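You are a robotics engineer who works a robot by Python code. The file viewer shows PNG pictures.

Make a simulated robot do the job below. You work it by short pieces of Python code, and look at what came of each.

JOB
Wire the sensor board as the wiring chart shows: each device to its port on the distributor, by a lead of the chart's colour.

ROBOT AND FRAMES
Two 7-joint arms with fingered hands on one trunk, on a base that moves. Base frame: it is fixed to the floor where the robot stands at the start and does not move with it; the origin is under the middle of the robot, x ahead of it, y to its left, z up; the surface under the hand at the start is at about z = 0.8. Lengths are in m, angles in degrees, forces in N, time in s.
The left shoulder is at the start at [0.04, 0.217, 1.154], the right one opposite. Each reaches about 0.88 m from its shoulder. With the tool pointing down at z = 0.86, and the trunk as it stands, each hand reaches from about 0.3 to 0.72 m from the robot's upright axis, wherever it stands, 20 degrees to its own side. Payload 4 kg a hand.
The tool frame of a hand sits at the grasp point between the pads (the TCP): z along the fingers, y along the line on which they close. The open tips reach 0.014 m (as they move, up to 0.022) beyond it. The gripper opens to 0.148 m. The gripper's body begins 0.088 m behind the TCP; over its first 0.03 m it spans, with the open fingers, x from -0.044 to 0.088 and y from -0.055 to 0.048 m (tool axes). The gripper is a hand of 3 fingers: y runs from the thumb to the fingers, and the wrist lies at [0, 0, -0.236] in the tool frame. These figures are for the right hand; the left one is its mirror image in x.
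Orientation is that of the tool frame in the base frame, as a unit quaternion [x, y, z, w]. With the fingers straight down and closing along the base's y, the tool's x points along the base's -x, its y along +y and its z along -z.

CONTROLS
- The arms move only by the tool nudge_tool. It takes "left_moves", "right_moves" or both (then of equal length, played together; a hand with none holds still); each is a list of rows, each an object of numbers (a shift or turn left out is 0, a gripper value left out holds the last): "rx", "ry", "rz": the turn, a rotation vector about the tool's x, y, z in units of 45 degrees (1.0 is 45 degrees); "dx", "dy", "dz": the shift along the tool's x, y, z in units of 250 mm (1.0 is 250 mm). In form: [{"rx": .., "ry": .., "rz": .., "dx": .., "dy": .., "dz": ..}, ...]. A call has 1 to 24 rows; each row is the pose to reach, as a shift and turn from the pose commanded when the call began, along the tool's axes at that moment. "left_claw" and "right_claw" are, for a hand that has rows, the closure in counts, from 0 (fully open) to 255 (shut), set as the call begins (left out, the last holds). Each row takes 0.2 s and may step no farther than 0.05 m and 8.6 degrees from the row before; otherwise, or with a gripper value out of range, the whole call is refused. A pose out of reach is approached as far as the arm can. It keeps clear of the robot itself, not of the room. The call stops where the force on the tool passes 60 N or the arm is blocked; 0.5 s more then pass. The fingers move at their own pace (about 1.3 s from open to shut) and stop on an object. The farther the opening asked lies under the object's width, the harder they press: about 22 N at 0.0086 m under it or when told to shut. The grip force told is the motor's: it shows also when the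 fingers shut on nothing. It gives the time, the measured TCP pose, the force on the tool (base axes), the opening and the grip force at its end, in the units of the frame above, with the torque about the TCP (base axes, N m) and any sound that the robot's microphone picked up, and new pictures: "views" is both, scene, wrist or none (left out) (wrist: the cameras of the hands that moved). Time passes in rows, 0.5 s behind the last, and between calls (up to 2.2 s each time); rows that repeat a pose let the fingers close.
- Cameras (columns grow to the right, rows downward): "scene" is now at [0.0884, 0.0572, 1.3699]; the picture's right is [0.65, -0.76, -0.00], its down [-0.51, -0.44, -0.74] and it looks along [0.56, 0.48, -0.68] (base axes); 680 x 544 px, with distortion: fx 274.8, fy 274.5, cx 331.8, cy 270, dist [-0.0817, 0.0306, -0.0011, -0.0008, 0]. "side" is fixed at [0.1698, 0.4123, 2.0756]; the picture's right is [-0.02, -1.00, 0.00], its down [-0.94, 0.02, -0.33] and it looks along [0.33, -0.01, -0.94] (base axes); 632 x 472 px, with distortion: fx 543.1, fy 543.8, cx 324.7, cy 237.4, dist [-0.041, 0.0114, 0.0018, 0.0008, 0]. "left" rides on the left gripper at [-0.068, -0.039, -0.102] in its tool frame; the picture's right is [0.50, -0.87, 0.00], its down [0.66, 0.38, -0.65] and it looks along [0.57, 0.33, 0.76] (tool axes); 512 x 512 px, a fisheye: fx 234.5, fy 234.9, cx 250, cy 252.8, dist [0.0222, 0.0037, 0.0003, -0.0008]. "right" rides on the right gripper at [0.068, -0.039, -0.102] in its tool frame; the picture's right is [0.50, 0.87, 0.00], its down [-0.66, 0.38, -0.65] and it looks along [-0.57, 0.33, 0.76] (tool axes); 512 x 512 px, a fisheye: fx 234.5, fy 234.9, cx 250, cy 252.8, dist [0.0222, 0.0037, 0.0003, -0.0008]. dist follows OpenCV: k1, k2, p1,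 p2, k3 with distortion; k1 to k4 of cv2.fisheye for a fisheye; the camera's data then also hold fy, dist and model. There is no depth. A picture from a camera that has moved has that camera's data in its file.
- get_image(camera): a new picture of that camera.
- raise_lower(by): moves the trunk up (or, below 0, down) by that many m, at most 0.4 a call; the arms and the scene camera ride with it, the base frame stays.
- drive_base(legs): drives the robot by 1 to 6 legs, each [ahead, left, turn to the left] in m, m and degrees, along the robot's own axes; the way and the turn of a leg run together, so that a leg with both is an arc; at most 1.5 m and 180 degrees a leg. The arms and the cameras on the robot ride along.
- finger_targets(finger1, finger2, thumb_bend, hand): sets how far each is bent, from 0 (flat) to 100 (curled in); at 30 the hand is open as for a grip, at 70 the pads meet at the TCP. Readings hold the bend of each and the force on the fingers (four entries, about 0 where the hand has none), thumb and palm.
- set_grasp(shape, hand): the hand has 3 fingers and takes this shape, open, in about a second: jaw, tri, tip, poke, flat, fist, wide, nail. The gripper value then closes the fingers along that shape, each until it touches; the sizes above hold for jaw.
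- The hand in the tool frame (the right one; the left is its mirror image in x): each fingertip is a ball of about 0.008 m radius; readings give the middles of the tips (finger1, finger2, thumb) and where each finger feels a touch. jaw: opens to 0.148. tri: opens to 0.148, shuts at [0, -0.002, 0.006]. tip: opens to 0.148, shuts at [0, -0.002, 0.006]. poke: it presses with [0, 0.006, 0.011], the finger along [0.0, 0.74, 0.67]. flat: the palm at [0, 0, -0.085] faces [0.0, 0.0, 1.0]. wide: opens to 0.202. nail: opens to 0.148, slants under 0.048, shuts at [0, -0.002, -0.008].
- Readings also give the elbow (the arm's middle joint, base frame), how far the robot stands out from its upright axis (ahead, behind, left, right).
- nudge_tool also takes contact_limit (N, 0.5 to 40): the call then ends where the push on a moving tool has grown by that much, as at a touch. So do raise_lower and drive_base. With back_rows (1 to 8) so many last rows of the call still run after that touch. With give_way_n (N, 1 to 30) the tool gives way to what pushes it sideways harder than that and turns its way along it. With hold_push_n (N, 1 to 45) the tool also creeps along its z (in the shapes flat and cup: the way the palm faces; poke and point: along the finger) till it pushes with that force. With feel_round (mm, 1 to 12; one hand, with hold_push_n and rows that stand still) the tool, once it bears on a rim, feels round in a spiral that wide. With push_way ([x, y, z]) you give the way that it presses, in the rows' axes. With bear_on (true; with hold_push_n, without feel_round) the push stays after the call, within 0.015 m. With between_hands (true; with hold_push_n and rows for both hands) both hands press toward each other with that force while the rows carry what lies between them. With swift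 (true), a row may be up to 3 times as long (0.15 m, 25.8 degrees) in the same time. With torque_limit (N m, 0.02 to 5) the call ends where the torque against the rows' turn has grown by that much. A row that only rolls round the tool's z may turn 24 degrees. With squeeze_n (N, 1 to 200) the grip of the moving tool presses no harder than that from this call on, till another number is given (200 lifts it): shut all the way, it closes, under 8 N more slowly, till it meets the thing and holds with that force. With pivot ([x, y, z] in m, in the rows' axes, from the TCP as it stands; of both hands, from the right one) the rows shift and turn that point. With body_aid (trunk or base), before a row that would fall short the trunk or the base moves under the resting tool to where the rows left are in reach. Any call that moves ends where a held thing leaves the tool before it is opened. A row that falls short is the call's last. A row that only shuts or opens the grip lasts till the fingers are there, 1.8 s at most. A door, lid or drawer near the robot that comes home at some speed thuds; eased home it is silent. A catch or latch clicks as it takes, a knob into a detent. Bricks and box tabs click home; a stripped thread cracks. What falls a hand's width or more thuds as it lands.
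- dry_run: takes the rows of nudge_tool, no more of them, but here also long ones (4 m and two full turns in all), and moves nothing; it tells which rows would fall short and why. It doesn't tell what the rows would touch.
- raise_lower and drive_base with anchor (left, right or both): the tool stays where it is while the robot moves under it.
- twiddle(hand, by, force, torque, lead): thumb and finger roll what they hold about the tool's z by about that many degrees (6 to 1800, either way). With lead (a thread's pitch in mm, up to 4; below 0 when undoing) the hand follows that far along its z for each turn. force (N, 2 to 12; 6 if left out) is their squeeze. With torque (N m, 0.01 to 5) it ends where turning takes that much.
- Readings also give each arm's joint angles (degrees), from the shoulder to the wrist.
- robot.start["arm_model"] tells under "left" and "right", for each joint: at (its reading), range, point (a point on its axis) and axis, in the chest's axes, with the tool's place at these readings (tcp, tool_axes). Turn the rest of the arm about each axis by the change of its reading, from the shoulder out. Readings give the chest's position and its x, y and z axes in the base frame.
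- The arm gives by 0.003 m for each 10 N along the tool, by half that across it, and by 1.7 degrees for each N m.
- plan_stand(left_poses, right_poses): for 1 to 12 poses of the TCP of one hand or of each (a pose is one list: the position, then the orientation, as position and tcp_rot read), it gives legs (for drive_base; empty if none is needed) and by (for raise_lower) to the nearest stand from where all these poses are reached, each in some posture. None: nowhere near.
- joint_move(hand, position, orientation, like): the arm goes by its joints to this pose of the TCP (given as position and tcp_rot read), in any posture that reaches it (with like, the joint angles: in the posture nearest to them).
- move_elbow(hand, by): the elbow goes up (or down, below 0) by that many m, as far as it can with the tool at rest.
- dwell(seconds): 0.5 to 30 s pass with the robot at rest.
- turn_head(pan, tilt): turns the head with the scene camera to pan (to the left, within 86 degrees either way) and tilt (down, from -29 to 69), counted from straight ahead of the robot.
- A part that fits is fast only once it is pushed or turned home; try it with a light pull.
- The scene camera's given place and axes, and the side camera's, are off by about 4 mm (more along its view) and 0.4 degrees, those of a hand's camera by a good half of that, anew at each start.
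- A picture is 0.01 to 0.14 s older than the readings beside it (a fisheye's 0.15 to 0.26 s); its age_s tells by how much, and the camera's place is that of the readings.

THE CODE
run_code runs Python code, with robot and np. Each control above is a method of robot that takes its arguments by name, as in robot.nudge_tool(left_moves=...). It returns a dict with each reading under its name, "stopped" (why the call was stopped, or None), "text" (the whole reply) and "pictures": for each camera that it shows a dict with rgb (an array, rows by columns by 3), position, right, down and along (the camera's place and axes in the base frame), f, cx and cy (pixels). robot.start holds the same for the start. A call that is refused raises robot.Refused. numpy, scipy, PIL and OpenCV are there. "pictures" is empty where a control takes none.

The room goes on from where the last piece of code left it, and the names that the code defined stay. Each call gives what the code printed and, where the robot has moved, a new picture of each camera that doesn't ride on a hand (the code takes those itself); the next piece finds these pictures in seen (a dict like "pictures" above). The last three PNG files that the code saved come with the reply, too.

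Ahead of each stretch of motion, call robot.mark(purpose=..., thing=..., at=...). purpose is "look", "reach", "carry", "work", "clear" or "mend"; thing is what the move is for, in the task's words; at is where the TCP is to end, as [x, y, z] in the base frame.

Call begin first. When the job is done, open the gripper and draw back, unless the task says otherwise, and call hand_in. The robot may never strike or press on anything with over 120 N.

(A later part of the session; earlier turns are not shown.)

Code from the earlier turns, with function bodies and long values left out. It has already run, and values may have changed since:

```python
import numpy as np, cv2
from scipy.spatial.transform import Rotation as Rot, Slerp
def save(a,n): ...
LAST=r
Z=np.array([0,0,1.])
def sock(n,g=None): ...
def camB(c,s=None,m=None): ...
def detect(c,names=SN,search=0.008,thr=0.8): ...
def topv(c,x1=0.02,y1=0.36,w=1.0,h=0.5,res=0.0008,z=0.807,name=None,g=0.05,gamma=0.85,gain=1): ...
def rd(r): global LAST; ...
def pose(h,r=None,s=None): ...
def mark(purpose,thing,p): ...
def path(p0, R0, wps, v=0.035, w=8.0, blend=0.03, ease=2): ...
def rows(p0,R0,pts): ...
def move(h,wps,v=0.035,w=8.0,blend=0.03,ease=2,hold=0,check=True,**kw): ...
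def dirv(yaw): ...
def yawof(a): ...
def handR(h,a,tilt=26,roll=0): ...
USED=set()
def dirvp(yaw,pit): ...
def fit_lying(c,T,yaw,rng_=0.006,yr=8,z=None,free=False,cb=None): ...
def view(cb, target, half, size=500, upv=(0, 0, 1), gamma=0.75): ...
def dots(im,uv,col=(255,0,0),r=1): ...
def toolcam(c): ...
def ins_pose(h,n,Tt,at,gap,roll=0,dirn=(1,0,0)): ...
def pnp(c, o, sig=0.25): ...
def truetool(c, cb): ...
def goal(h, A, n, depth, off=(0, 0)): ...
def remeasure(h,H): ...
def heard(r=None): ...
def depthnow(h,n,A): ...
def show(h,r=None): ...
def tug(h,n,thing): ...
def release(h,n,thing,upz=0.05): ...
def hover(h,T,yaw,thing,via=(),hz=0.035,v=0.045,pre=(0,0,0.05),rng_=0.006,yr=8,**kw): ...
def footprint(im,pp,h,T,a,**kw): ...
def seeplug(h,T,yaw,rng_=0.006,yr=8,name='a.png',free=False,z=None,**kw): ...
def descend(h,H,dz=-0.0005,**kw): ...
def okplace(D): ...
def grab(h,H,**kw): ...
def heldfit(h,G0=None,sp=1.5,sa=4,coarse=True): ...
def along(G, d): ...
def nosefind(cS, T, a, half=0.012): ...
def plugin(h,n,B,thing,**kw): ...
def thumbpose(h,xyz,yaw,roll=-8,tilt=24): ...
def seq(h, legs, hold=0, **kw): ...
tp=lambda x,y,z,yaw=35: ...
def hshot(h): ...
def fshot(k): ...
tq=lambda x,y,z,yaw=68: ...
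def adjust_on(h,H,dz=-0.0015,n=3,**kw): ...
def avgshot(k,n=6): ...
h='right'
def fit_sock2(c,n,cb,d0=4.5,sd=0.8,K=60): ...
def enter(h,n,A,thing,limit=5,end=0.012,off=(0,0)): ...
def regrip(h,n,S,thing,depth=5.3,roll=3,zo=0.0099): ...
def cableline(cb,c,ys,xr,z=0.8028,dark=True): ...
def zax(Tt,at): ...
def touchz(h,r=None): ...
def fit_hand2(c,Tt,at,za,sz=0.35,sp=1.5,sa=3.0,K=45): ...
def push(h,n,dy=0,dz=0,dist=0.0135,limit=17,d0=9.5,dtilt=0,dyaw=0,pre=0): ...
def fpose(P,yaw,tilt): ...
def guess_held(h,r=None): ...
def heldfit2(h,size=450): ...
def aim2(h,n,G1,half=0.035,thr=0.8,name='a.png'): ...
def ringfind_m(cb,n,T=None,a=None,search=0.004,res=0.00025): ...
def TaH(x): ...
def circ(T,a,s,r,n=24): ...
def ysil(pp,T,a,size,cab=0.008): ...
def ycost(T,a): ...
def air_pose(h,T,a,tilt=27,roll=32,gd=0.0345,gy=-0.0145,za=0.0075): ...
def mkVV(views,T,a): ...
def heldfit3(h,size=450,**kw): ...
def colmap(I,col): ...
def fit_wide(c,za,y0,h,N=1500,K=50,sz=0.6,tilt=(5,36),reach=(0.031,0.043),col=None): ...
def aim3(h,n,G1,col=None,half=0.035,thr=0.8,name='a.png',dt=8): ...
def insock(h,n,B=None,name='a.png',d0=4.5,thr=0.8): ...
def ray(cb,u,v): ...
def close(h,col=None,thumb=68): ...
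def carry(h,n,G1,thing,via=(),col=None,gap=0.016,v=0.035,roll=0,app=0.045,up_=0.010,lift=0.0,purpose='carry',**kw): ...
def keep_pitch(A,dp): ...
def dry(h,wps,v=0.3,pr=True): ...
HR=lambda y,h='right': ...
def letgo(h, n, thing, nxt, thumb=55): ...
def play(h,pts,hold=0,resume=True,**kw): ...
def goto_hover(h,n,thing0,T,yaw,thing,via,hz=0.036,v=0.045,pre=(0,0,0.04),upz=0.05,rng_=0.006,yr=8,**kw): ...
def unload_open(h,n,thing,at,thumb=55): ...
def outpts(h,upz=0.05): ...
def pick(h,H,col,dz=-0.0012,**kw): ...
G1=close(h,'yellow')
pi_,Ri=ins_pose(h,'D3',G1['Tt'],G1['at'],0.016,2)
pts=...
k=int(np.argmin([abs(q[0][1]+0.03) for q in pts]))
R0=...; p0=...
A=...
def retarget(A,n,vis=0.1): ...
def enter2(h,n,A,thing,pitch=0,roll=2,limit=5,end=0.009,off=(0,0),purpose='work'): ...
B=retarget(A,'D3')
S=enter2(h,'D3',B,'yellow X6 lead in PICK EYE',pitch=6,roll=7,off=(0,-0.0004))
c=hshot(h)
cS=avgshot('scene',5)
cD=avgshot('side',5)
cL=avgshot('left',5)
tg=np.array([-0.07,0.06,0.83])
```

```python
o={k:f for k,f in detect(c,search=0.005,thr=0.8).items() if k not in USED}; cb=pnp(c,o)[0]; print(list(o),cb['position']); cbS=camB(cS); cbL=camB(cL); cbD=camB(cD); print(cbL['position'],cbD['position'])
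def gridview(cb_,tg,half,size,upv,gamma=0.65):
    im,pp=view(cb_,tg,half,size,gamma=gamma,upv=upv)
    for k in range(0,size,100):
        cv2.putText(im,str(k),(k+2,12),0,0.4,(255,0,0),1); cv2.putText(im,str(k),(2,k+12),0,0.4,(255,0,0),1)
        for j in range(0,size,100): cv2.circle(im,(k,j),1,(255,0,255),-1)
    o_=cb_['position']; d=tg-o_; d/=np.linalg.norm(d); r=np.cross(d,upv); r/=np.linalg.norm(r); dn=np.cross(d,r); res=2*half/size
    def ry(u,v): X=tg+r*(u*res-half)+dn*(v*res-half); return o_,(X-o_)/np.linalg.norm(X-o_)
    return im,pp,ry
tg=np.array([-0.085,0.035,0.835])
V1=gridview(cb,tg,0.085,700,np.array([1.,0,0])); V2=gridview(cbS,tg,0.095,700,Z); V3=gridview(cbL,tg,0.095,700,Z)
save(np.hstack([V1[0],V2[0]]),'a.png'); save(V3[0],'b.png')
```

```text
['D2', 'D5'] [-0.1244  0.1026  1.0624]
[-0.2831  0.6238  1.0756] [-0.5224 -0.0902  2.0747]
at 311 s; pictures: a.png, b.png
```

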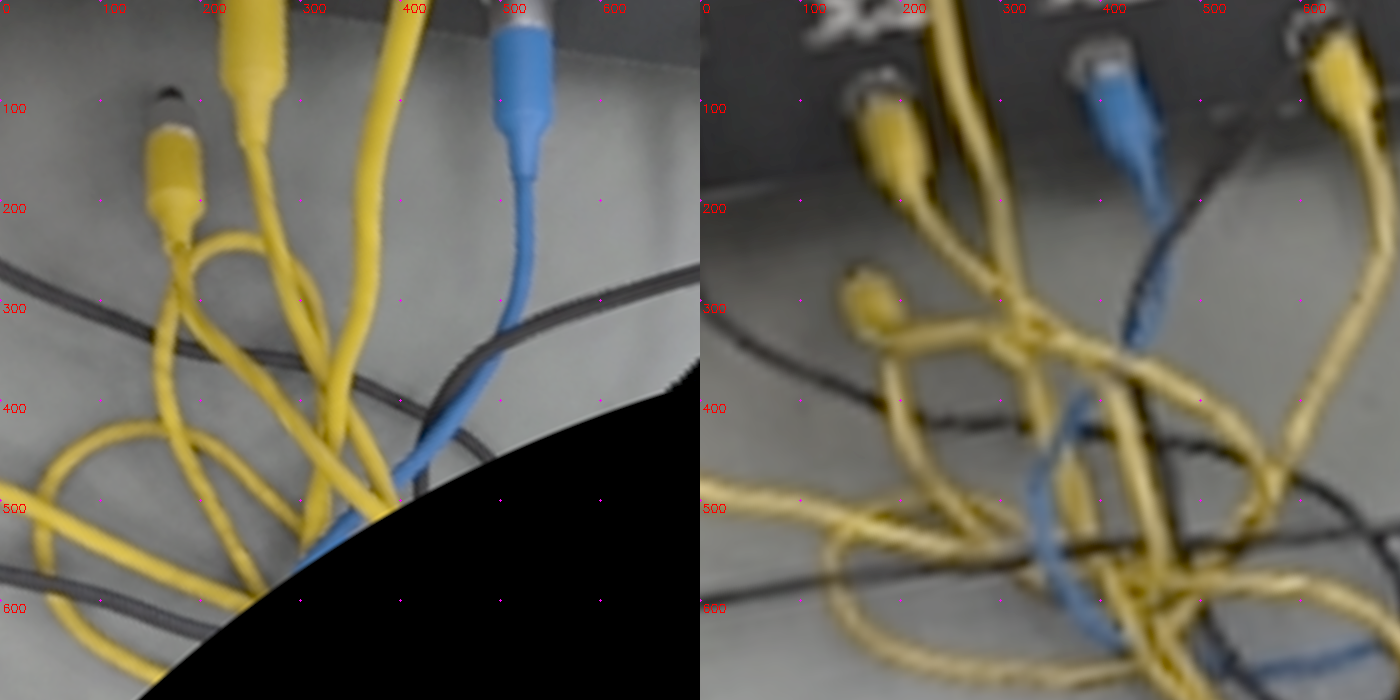

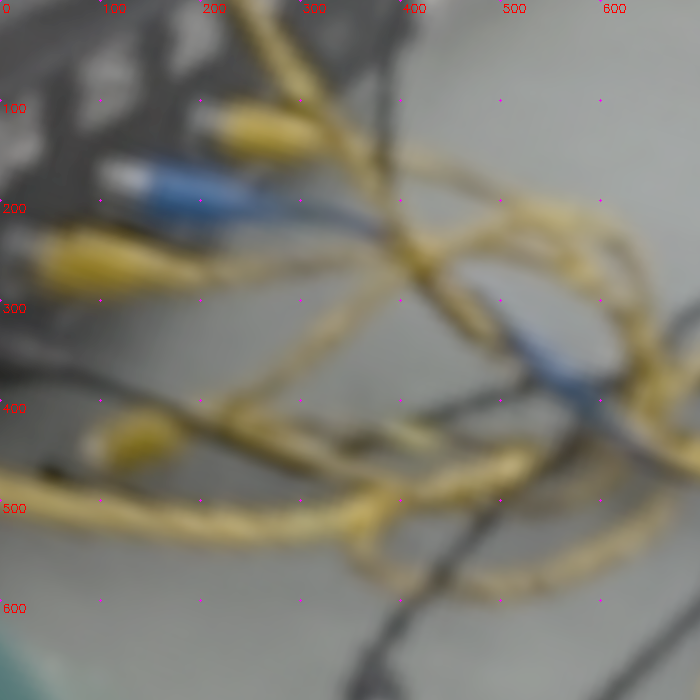

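```python
def dens(P,n=200):
    P=np.array(P,float); s=np.r_[0,np.cumsum(np.linalg.norm(np.diff(P,axis=0),axis=1))]; t=np.linspace(0,s[-1],n); return np.c_[np.interp(t,s,P[:,0]),np.interp(t,s,P[:,1])]
def tri(Va,Pa,others,zr=(0.80,0.99)):
    out=[]
    for u,v in Pa:
        o_,d=Va[2](u,v); t=np.arange(0.02,0.9,0.0004); X=o_+t[:,None]*d; X=X[(X[:,2]>zr[0])&(X[:,2]<zr[1])]; es=[]
        for Vb,Pb in others:
            q=Vb[1](X); es.append(np.linalg.norm(q[:,None]-dens(Pb)[None],axis=2).min(1))
        k=np.argmin(sum(e**2 for e in es)); out.append(X[k]); print(np.round(X[k],4),[round(float(e[k]),1) for e in es])
    return np.array(out)
y1S=[(185,342),(215,338),(260,330),(310,328),(360,338),(420,360),(480,392),(540,432),(570,470),(575,490)]; y1L=[(190,425),(235,400),(290,365),(340,320),(400,272),(460,243),(520,218),(570,215),(615,240),(640,280),(650,330)]
print('Y1'); CY1=tri(V1,[(178,250),(190,312),(230,355),(275,405),(320,455),(360,495),(380,512)],[(V2,y1S),(V3,y1L)])
print('X4'); CX4=tri(V1,[(255,150),(272,240),(295,310),(325,370),(365,440),(390,495)],[(V2,[(215,205),(255,255),(310,300),(370,335),(410,370),(432,440),(450,510),(460,570)]),(V3,[(205,272),(300,266),(380,253),(470,240),(540,250),(590,285),(630,340)])])
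print('D4'); CD4=tri(V1,[(410,10),(378,130),(366,230),(360,320),(340,400),(325,470),(313,530)],[(V2,[(240,0),(255,90),(290,190),(308,280),(320,350),(345,420),(375,480),(385,530)]),(V3,[(245,0),(300,80),(355,170),(405,250),(460,315),(520,365),(580,420),(650,460)])])
print('plug'); tri(V1,[(172,92),(176,240)],[(V3,[(45,472),(190,425)])])
```

```text
Y1
[-0.0614  0.0763  0.8282] [8.0, 5.5]
[-0.0794  0.0749  0.8427] [0.3, 1.1]
[-0.0905  0.0674  0.8533] [1.1, 0.9]
[-0.1023  0.0597  0.8642] [0.5, 1.5]
[-0.1128  0.052   0.8714] [4.5, 3.4]
[-0.1206  0.0448  0.8748] [4.1, 3.9]
[-0.1239  0.0409  0.8755] [4.1, 3.3]
X4
[-0.048   0.0648  0.8644] [7.9, 26.1]
[-0.0676  0.061   0.865 ] [3.0, 0.5]
[-0.0827  0.0564  0.8669] [3.1, 1.2]
[-0.0952  0.0502  0.8683] [0.9, 0.4]
[-0.1095  0.0423  0.8702] [0.9, 1.4]
[-0.1205  0.0374  0.8713] [4.6, 2.0]
D4
[-0.0523  0.0562  0.9369] [13.0, 46.1]
[-0.0685  0.0591  0.9307] [7.0, 1.6]
[-0.079   0.056   0.9145] [2.5, 0.6]
[-0.0897  0.0508  0.8944] [1.1, 0.6]
[-0.102   0.0488  0.8745] [2.8, 0.6]
[-0.1151  0.0476  0.8587] [2.0, 1.2]
[-0.1278  0.0472  0.8475] [9.4, 0.4]
plug
[-0.0116  0.0767  0.8062] [2.6]
[-0.0581  0.0765  0.8253] [12.0]
at 311 s; pictures: none, as the robot has not moved
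```

```python
P1=np.array([-0.0785,0.075,0.842]); ac=np.array([0.76,0.25,-0.60]); ac/=np.linalg.norm(ac); R=handR(h,ac,35,40); pg=P1-R@np.array([0,-0.0095,0.0052]); print(pg,np.round(R.T,2))
mark('mend','yellow X6 lead, cable',pg); rd(robot.finger_targets(finger1=70,finger2=70,thumb_bend=62,hand=h)); show(h)
p0,R0=pose(h); Rm=R0@Rot.from_rotvec(0.3*Rot.from_matrix(R0.T@R).as_rotvec()).as_matrix()
play(h,path(p0,R0,[(np.array([-0.085,0.135,0.965]),Rm),(pg-R[:,2]*0.06,R),(pg-R[:,2]*0.03,R)],v=0.035,blend=0.02,ease=2),hold=1)
c2=hshot(h); cb2=camB(c2); V4=gridview(cb2,P1,0.045,600,Z); im=V4[0]; dots(im,V4[1](CY1),(255,0,0),3); dots(im,V4[1](CX4),(0,255,0),3); dots(im,V4[1](CD4),(0,0,255),3)
save(np.hstack([im,cv2.resize(c2['rgb'],(600,600))]),'a.png'); print(LAST['right_fingertips'])
```

```text
[-0.0855  0.0832  0.8415] [[-0.76 -0.64  0.14]
 [-0.61  0.61 -0.51]
 [ 0.24 -0.47 -0.85]]
t 312.2 stop: - p [-0.0352  0.1357  0.9777] F [ 0.2 -0.   0.1] q [98, -2, -98, 43, -125, 101, 101] | grip 0.1 [70.0, 69.0, 63.0] [0.0, 0.1, 0.0, 0.0, 0.0, 0.0] []
t 315.4 stop: - p [-0.0941  0.0974  0.867 ] F [0.4 0.4 0.6] q [94, -4, -119, 58, -130, 104, 79] | grip 0.1 [70.0, 69.0, 63.0] [0.0, 0.0, 0.0, 0.1, 0.1, 0.0] []
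[[0.0079, 0.0041, 0.006], [-0.0081, 0.0043, 0.0061], [-0.0005, -0.0237, 0.0057]]
at 315 s; pictures: scene, side, a.png
```

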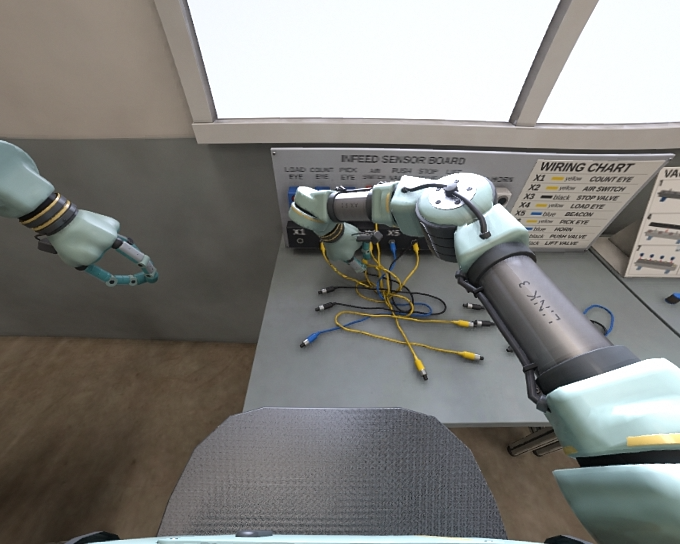

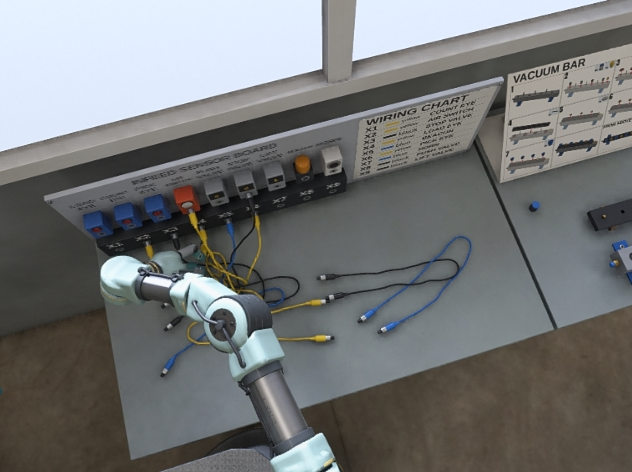

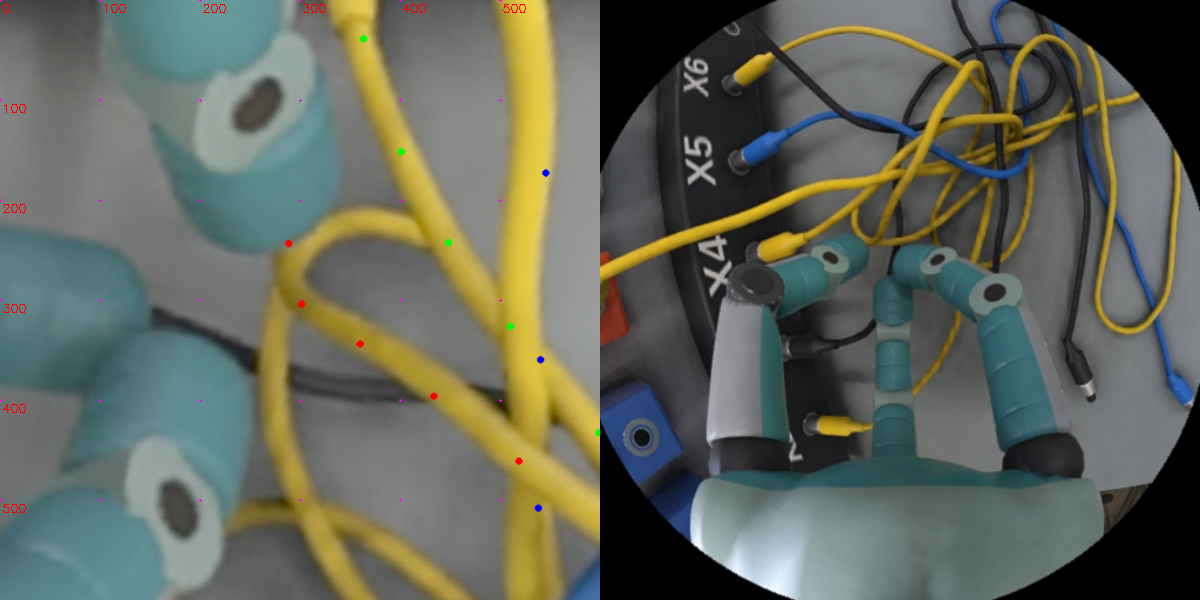

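```python
P=np.array([-0.081,0.0735,0.8445]); pg=P-R@np.array([0,-0.0098,0.0052]); p0,R0=pose(h); pg=pg+p0-toolcam(c2)[0]
play(h,[(pg-R[:,2]*d,R) for d in (0.022,0.013,0.006,0.002,0)],hold=1)
c3=hshot(h); V5=gridview(camB(c3),P,0.04,500,Z); dots(V5[0],V5[1](CY1),(255,0,0),3); dots(V5[0],V5[1](CX4),(0,255,0),3)
save(np.hstack([V5[0],cv2.resize(c3['rgb'],(500,500))]),'a.png'); print(toolcam(c3)[1].T@(P-toolcam(c3)[0]))
```

```text
t 316.8 stop: - p [-0.0885  0.0814  0.8431] F [ 0.1 -0.9  1. ] q [92, -3, -119, 57, -131, 102, 79] | grip 0.1 [70.0, 69.0, 63.0] [0.1, 0.0, 0.0, 0.0, 0.1, 0.1] []
[-0.001  -0.0097  0.0052]
at 317 s; pictures: scene, side, a.png
```

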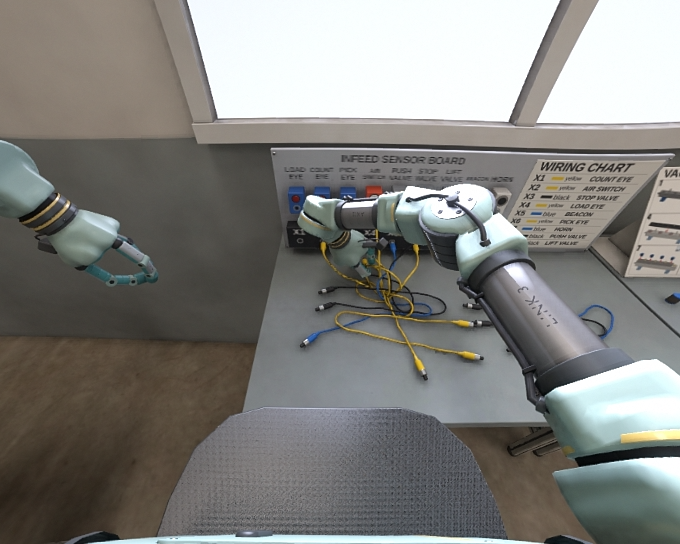

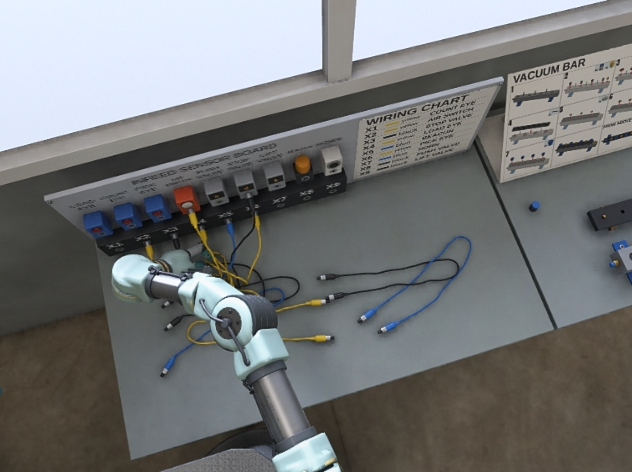

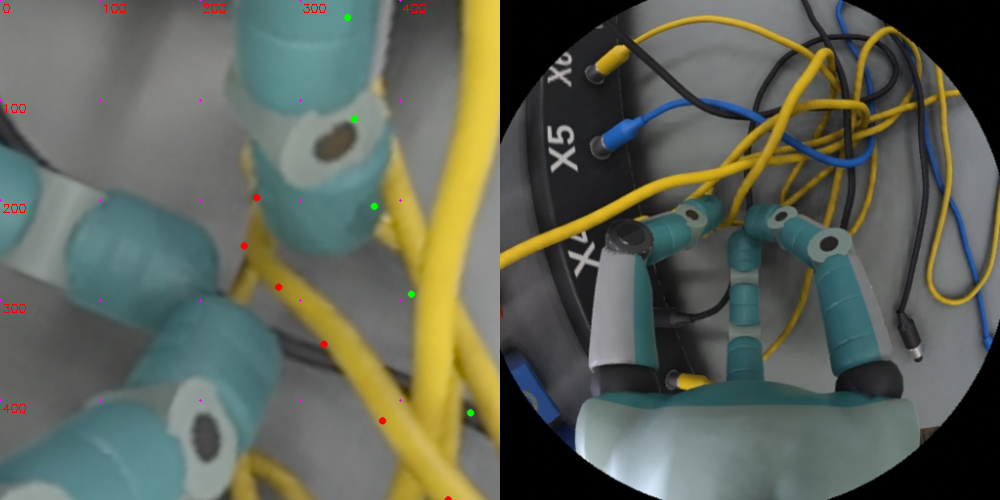

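```python
rd(robot.finger_targets(thumb_bend=70,hand=h)); show(h); print(LAST['right_fingertips'],LAST.get('right_touch'),LAST['right_width'])
c3=hshot(h); V5=gridview(camB(c3),P,0.04,500,Z); cL=avgshot('left',4)
save(np.hstack([V5[0],view(camB(cL),P,0.07,500,gamma=0.6)[0]]),'a.png')
```

```text
t 317.6 stop: - p [-0.0884  0.0812  0.8427] F [-0.1  0.1  0.4] q [92, -3, -119, 57, -131, 102, 79] | grip 0.0 [69.0, 69.0, 70.0] [0.0, 0.0, 0.1, 0.1, 0.1, 0.0] []
[[0.0073, 0.0055, 0.0055], [-0.0079, 0.0042, 0.007], [-0.0002, -0.0109, 0.0078]] None 0.0031
at 319 s; pictures: scene, side, a.png
```

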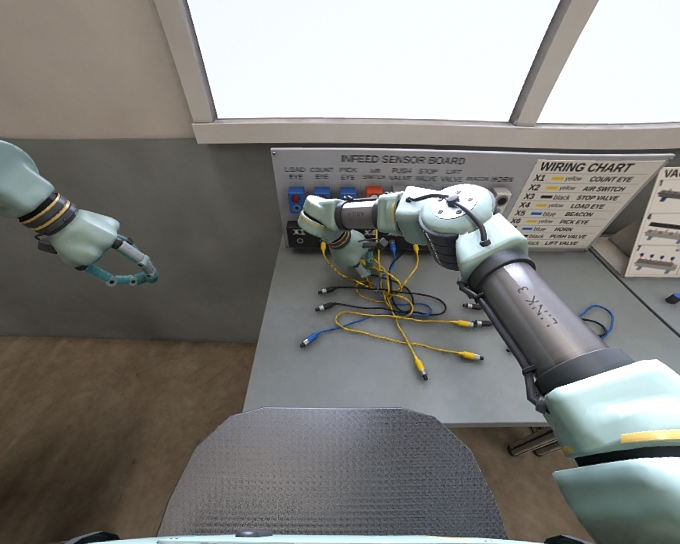

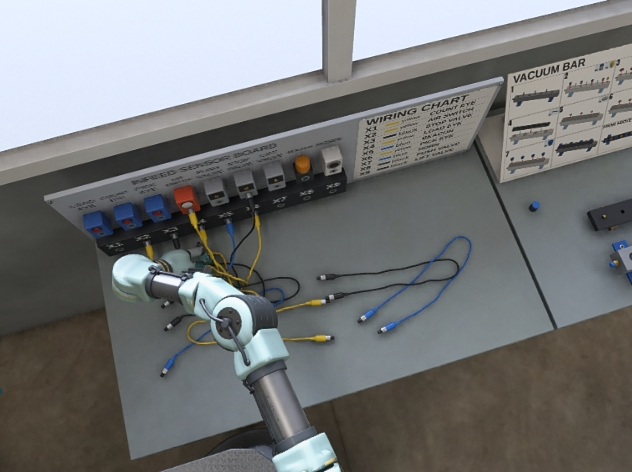

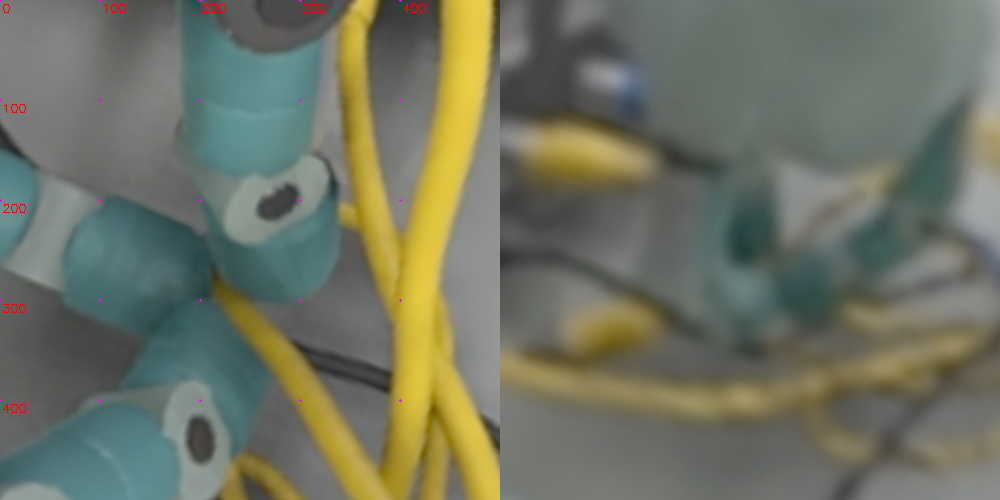

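```python
rd(robot.finger_targets(finger1=72,finger2=72,thumb_bend=73,hand=h)); show(h); print(LAST['right_fingertips'],LAST.get('right_touch'),LAST['right_width'])
c3=hshot(h); V5=gridview(camB(c3),P,0.04,500,Z); cL=avgshot('left',4)
save(np.hstack([V5[0],view(camB(cL),P,0.07,500,gamma=0.6)[0]]),'a.png')
```

```text
t 319.6 stop: - p [-0.0883  0.0812  0.8429] F [ 0.3 -0.  -0.1] q [92, -3, -119, 57, -131, 102, 79] | grip 0.1 [70.0, 69.0, 70.0] [0.0, 0.0, 0.1, 0.0, 0.0, 0.1] []
[[0.0074, 0.0069, 0.0043], [-0.0071, 0.0059, 0.0061], [-0.0004, -0.0097, 0.0063]] None 0.0016
at 320 s; pictures: scene, side, a.png
```

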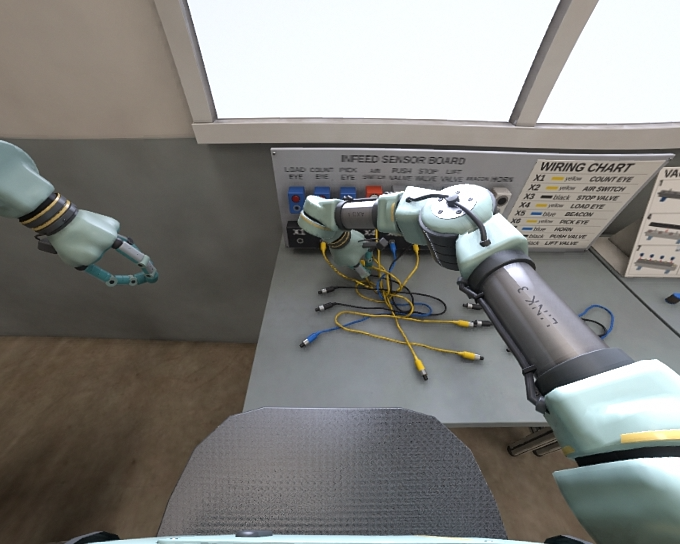

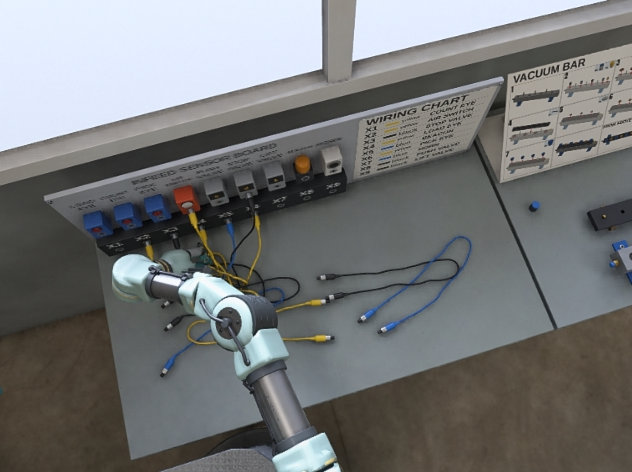

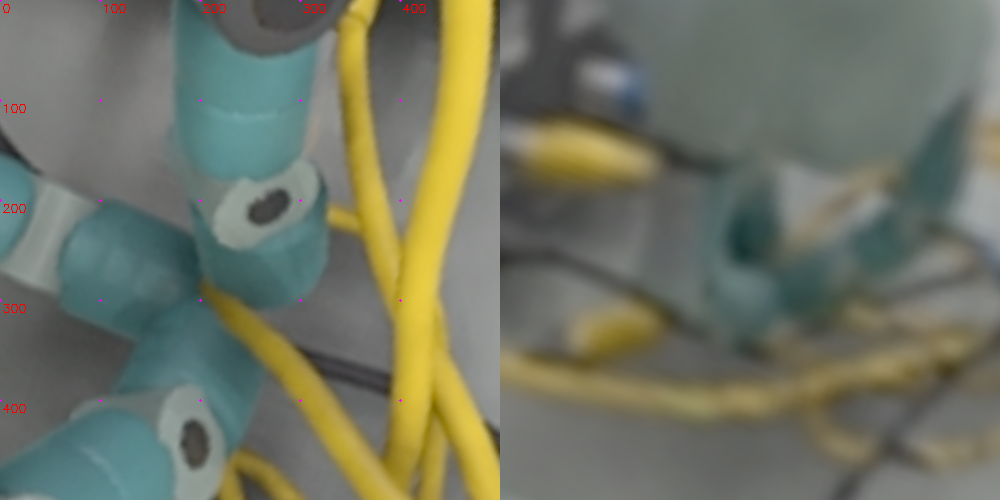

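```python
p0,R0=pose(h); R2=handR(h,dirv(0),20,10); Rm=R0@Rot.from_rotvec(0.3*Rot.from_matrix(R0.T@R2).as_rotvec()).as_matrix()
mark('mend','yellow X6 lead, cable',np.array([-0.12,-0.22,0.83]))
play(h,path(p0,R0,[(p0+[-0.028,0.010,0.016],R0),(np.array([-0.14,0.092,0.90]),Rm),(np.array([-0.165,0.062,0.955]),R2)],v=0.03,blend=0.015,ease=2),hold=1)
c3=hshot(h); cS=avgshot('scene',3); cL=avgshot('left',3); tg=pose(h)[0]+[0,0,-0.06]
save(np.hstack([cv2.resize(c3['rgb'],(500,500)),view(camB(cS),tg,0.13,500,gamma=0.7)[0],view(camB(cL),tg,0.13,500,gamma=0.6)[0]]),'a.png')
```

```text
t 322.4 stop: - p [-0.166   0.0632  0.9564] F [-0.5 -0.1  0. ] q [100, 22, -99, 101, -138, 108, 134] | grip 0.1 [70.0, 69.0, 69.0] [0.1, 0.1, 0.0, 0.1, 0.0, 0.0] []
at 324 s; pictures: scene, side, a.png
```

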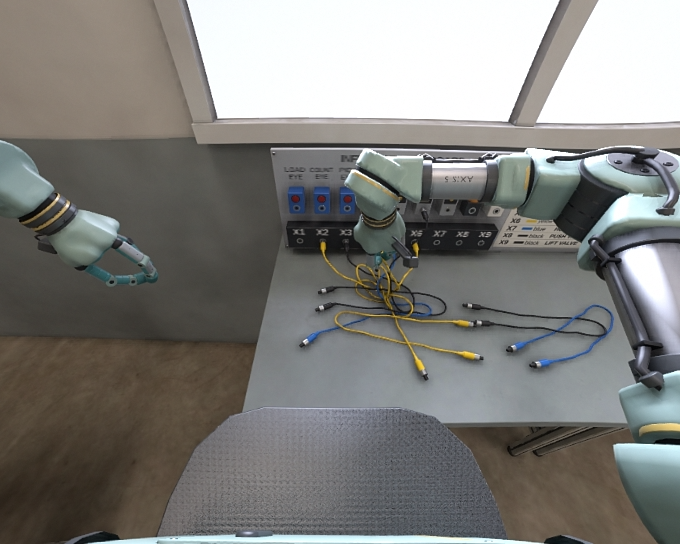

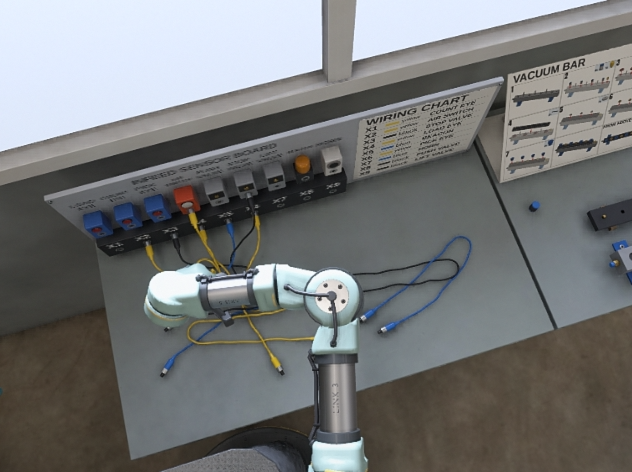

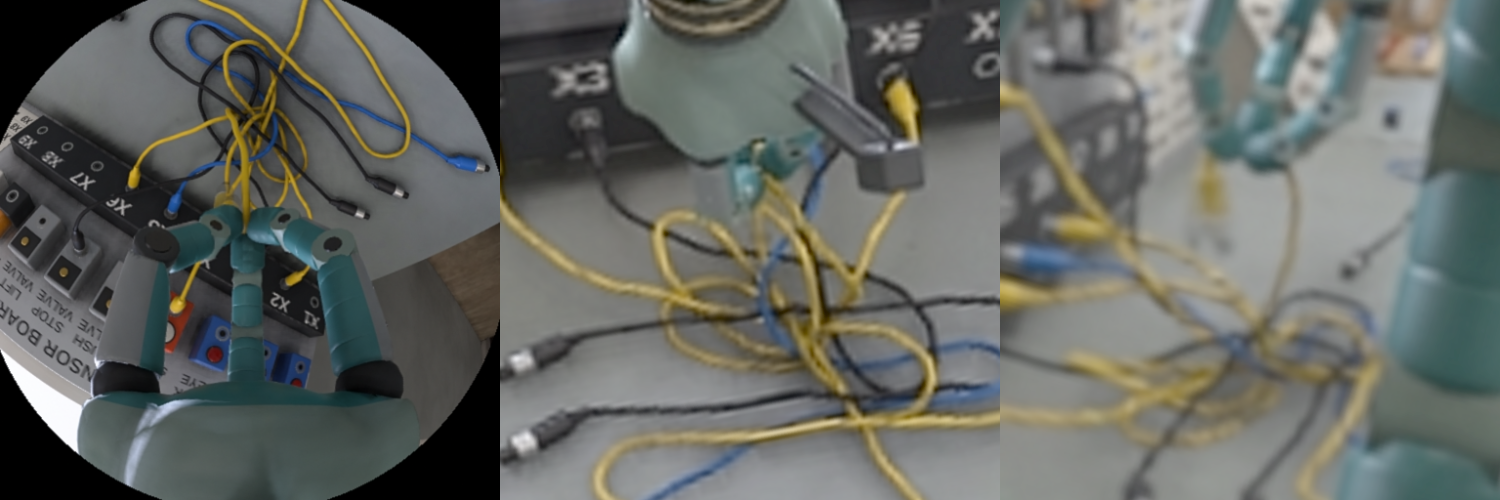

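```python
p0,R0=pose(h); Rr=handR(h,dirv(-62),22,0)
pts=path(p0,R0,[(np.array([-0.16,-0.03,0.965]),handR(h,dirv(-15),20,4)),(np.array([-0.13,-0.15,0.92]),handR(h,dirv(-50),22,0)),(np.array([-0.112,-0.27,0.885]),Rr)],v=0.04,blend=0.03,ease=3)
play(h,pts,hold=1)
c3=hshot(h); cS=avgshot('scene',3); cD=avgshot('side',2); tg=pose(h)[0]+[0,0,-0.04]
save(np.hstack([cv2.resize(c3['rgb'],(500,500)),view(camB(cS),tg,0.09,500,gamma=0.7)[0],view(camB(avgshot('left',3)),tg,0.1,500,gamma=0.6)[0]]),'a.png'); topv(cS,0.05,0.24,0.6,0.32,0.0006,name='b.png',g=0.02)
```

```text
t 330.1 stop: - p [-0.1102 -0.2709  0.8807] F [1.  0.5 0.8] q [87, 47, -94, 76, -145, 102, 152] | grip 0.1 [70.0, 70.0, 69.0] [0.0, 0.0, 0.0, 0.0, 0.0, 0.1] []
at 332 s; pictures: scene, side, a.png, b.png
```

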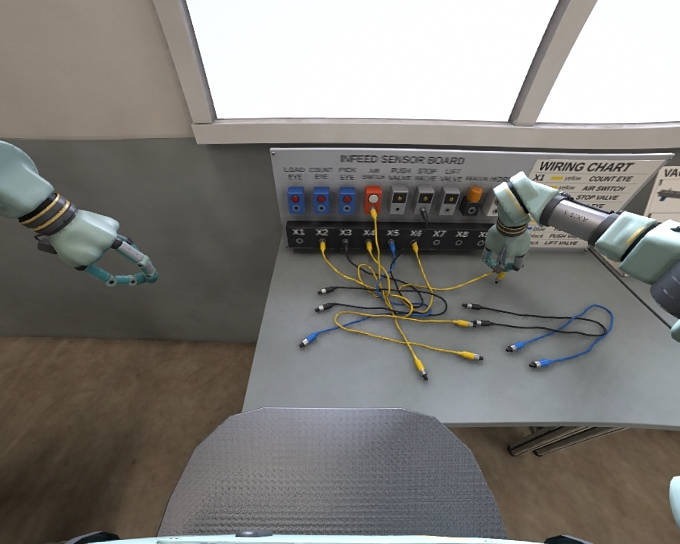

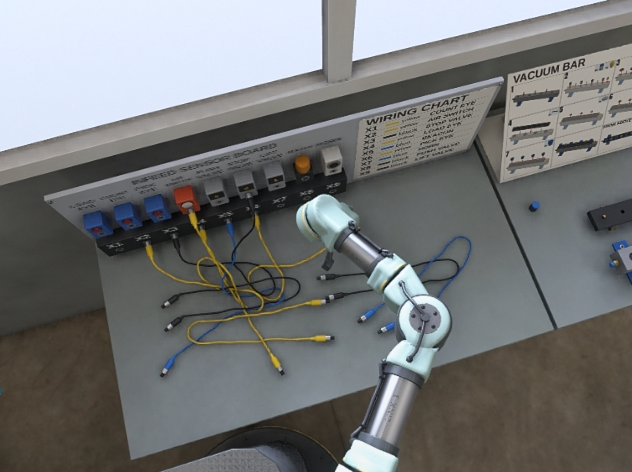

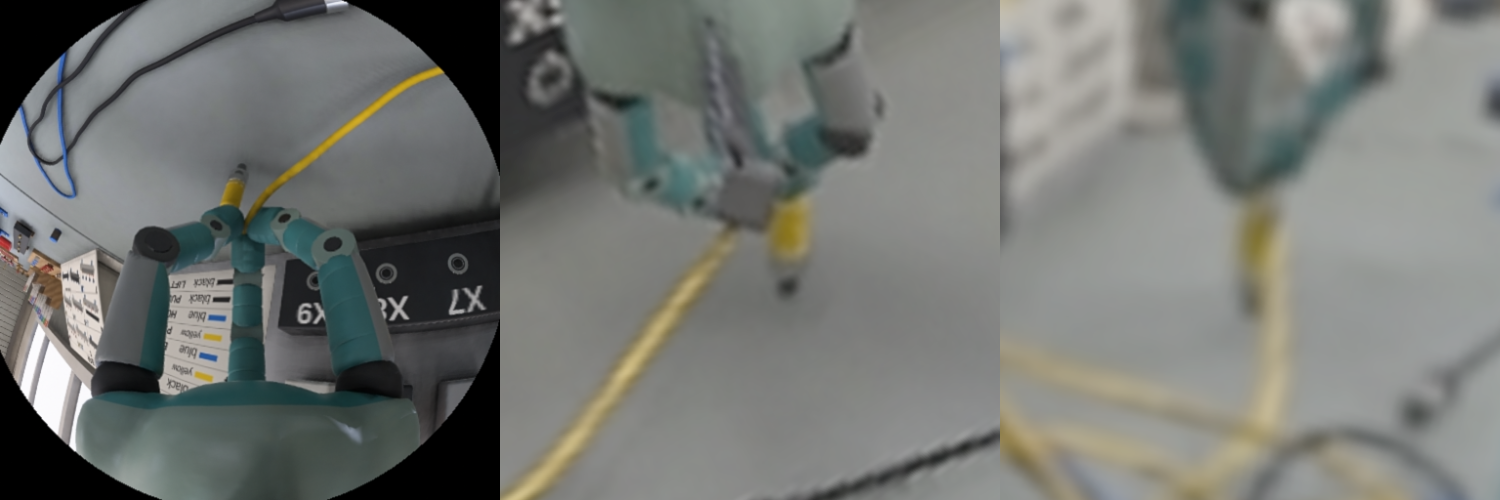

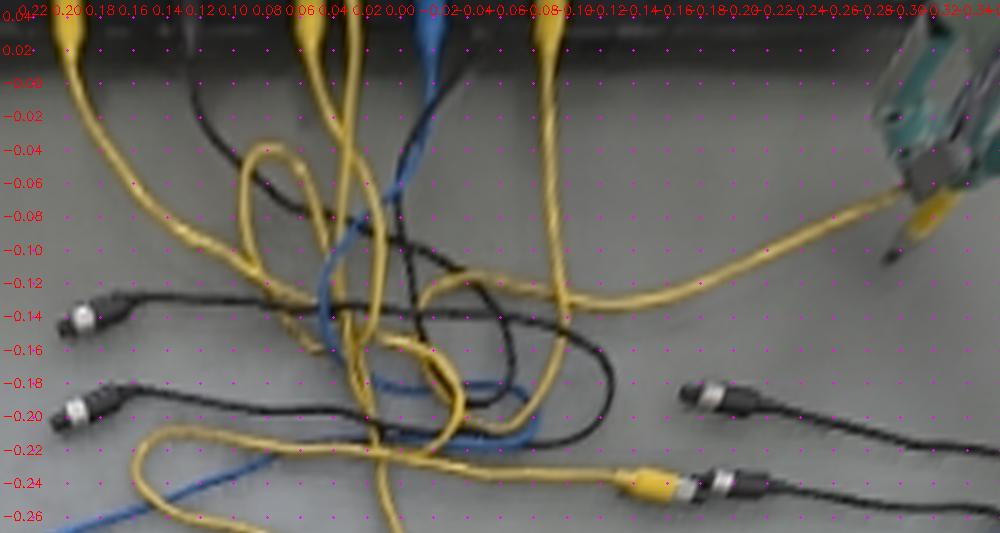

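```python
import inspect
show(h)
c=fshot(h); cs=avgshot('scene',4); cd=avgshot('side',6)
im1=topv(cd,0.02,0.36,0.72,0.5,0.0007)
save(im1,'a.png'); save(np.hstack([c['rgb'],cs['rgb'][:512]]),'b.png')
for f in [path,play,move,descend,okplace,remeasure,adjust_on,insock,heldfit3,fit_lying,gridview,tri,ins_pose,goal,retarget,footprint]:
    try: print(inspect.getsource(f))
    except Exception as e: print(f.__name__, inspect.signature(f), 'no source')
```

```text
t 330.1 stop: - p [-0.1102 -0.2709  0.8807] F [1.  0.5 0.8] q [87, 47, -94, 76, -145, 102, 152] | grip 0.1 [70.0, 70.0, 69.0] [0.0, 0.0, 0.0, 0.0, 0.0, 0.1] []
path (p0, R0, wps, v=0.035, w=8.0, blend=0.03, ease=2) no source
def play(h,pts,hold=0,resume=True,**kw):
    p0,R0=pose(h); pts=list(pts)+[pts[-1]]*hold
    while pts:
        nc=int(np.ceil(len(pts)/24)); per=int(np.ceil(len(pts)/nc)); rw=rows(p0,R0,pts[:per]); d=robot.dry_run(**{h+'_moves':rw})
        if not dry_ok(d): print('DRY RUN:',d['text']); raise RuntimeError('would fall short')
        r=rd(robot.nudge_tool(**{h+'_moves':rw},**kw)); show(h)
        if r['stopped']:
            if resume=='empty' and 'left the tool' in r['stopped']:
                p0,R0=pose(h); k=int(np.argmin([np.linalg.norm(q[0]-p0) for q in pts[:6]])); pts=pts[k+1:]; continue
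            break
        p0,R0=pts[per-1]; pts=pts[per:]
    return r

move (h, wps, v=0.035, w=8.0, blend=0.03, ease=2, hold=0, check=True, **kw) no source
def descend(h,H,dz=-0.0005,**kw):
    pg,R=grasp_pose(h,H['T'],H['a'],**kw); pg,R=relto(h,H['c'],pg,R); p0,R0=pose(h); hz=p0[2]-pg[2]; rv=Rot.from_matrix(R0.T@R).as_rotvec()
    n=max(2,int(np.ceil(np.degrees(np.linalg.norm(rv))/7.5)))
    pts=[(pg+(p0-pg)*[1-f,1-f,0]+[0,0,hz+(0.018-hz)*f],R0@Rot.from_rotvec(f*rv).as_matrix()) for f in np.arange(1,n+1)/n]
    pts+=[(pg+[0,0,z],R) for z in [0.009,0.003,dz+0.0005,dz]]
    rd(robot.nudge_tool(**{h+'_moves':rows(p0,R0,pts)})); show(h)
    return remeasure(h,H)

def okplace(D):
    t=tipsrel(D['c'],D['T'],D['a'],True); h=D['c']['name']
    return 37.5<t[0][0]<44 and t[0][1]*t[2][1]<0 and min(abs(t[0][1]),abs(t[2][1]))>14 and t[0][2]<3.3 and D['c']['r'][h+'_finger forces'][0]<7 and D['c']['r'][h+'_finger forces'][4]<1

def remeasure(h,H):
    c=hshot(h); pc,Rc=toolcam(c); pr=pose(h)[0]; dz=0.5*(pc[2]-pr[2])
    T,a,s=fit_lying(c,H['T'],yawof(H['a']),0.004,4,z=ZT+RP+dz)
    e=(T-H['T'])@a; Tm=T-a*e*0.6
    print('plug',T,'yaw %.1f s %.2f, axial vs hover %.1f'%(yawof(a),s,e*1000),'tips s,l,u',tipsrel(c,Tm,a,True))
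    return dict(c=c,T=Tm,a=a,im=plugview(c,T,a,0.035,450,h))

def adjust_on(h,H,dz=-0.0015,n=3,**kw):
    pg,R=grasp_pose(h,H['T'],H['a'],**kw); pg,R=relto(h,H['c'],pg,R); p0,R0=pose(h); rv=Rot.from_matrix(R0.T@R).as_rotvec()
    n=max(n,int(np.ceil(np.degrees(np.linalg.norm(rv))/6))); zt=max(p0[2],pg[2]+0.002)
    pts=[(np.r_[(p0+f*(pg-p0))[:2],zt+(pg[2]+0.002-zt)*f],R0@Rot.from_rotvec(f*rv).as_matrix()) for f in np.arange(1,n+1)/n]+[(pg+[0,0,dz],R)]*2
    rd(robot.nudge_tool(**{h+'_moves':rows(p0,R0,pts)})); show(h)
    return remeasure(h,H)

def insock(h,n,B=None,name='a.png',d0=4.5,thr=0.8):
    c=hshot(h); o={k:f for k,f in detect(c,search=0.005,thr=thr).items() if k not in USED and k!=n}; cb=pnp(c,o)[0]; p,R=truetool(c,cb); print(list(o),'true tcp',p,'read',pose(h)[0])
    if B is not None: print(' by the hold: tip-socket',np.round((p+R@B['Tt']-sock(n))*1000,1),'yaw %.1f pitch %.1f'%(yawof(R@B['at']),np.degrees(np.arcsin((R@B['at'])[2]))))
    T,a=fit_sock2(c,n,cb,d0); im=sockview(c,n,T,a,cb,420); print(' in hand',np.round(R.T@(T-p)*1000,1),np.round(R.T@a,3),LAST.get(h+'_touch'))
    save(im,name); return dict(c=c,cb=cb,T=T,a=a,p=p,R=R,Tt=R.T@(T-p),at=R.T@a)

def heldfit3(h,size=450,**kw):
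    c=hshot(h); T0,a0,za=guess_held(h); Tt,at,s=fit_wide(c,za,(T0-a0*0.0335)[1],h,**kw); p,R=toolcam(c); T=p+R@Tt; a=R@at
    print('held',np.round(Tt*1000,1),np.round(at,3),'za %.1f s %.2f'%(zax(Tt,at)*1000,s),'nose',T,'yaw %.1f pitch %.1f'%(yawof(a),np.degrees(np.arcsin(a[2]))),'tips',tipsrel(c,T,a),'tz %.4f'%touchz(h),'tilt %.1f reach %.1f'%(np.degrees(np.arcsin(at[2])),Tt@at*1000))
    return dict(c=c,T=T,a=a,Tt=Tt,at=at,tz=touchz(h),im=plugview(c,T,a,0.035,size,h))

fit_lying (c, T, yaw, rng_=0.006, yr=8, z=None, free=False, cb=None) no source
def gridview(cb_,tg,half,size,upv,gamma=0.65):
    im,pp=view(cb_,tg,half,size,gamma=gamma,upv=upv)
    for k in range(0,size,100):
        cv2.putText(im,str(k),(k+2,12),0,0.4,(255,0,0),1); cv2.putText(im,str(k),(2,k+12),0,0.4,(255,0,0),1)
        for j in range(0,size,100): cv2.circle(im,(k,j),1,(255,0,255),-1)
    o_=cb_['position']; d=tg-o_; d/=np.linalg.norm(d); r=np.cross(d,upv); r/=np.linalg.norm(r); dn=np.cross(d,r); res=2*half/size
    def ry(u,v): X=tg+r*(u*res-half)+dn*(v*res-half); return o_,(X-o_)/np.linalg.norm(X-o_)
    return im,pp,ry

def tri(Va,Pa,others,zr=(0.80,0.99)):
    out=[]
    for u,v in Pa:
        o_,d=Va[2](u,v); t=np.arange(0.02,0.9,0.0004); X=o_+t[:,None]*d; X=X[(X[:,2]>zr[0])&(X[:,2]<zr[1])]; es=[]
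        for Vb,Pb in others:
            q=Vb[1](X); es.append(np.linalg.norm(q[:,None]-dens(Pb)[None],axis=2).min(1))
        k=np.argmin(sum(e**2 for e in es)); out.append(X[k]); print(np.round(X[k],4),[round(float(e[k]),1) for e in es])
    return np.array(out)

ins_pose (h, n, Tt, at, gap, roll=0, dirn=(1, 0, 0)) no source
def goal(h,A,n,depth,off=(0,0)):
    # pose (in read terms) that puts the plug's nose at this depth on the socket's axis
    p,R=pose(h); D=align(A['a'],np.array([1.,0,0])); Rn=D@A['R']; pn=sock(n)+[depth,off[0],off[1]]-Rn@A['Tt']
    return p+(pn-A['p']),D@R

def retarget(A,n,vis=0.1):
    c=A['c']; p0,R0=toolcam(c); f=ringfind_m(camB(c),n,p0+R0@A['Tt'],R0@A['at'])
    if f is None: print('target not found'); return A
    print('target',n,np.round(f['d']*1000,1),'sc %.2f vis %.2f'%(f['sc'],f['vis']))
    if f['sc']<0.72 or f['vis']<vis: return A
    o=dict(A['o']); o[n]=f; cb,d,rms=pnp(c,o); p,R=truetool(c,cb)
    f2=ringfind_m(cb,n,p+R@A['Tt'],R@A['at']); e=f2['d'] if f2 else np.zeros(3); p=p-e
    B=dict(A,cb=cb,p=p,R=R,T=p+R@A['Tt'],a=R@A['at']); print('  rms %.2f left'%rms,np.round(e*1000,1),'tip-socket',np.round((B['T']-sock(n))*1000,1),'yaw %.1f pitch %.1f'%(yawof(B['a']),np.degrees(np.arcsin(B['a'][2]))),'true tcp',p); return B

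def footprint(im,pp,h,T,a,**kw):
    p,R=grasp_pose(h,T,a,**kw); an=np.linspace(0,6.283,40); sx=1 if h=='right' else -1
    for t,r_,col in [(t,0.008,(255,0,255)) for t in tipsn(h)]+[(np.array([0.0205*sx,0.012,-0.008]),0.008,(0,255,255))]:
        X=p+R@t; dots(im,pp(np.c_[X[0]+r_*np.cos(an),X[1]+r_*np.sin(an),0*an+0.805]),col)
at 335 s; pictures: a.png, b.png
```

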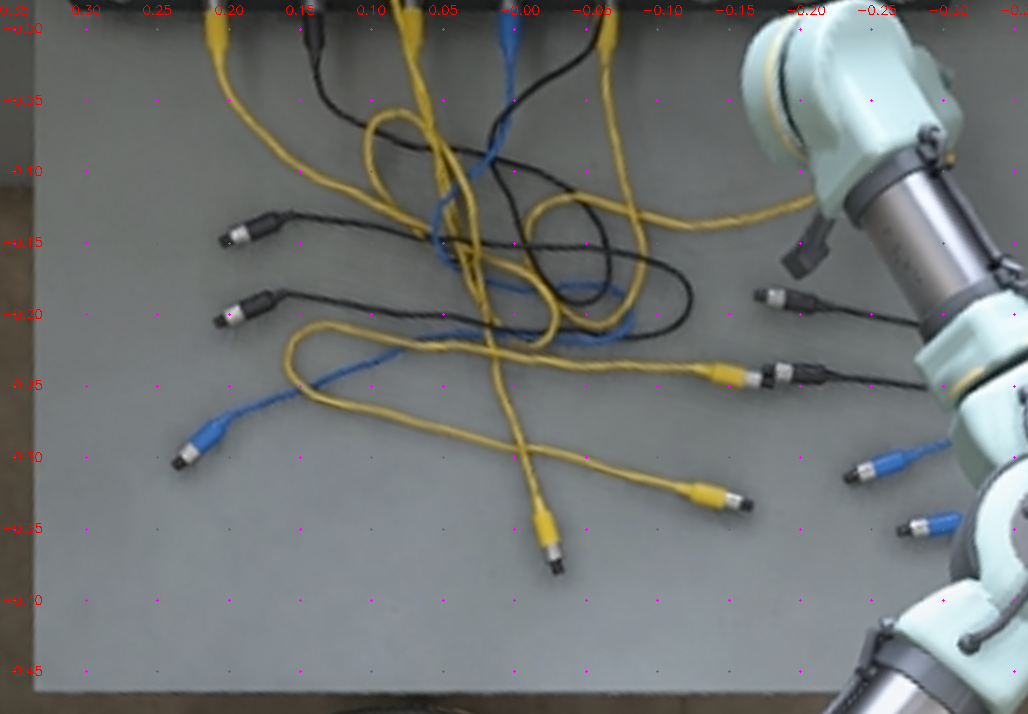

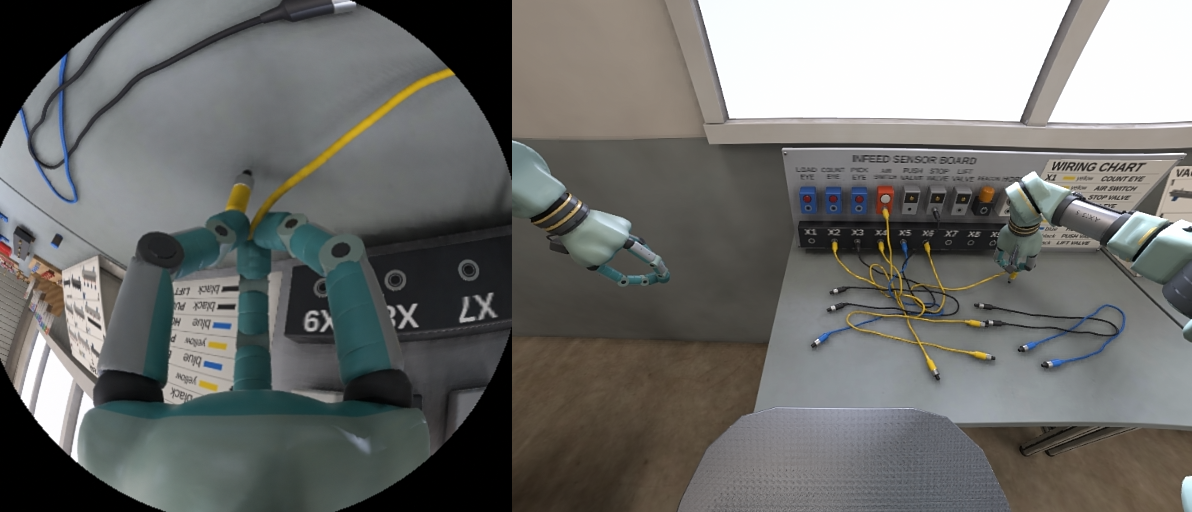

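```python
p0,R0=pose(h); u=-dirv(-70)
pe=np.r_[(p0+u*0.056)[:2],0.823]; Re=handR(h,dirv(-68),22,0); rv=Rot.from_matrix(R0.T@Re).as_rotvec()
pts=[]
for f,(s_,z_) in zip(np.linspace(0.15,1,7),[(0.002,0.876),(0.008,0.870),(0.019,0.863),(0.031,0.853),(0.042,0.842),(0.051,0.831),(0.056,0.823)]):
    pts.append((np.r_[(p0+u*s_)[:2],z_],R0@Rot.from_rotvec(f*rv).as_matrix()))
mark('mend','yellow lead plug for PICK EYE',pe)
play(h,pts,hold=1,resume='empty')
c=fshot(h); cs=avgshot('scene',4)
im,pp=view(camB(cs),np.array([-0.12,-0.25,0.81]),0.09,512)
save(np.hstack([c['rgb'],im]),'a.png')
```

```text
t 337.3 stop: - p [-0.1297 -0.2156  0.8271] F [ 0.4 -0.3  0. ] q [81, 43, -93, 81, -149, 104, 167] | grip 0.0 [70.0, 70.0, 69.0] [0.0, 0.1, 0.1, 0.0, 0.1, 0.0] []
at 337 s; pictures: scene, side, a.png
```

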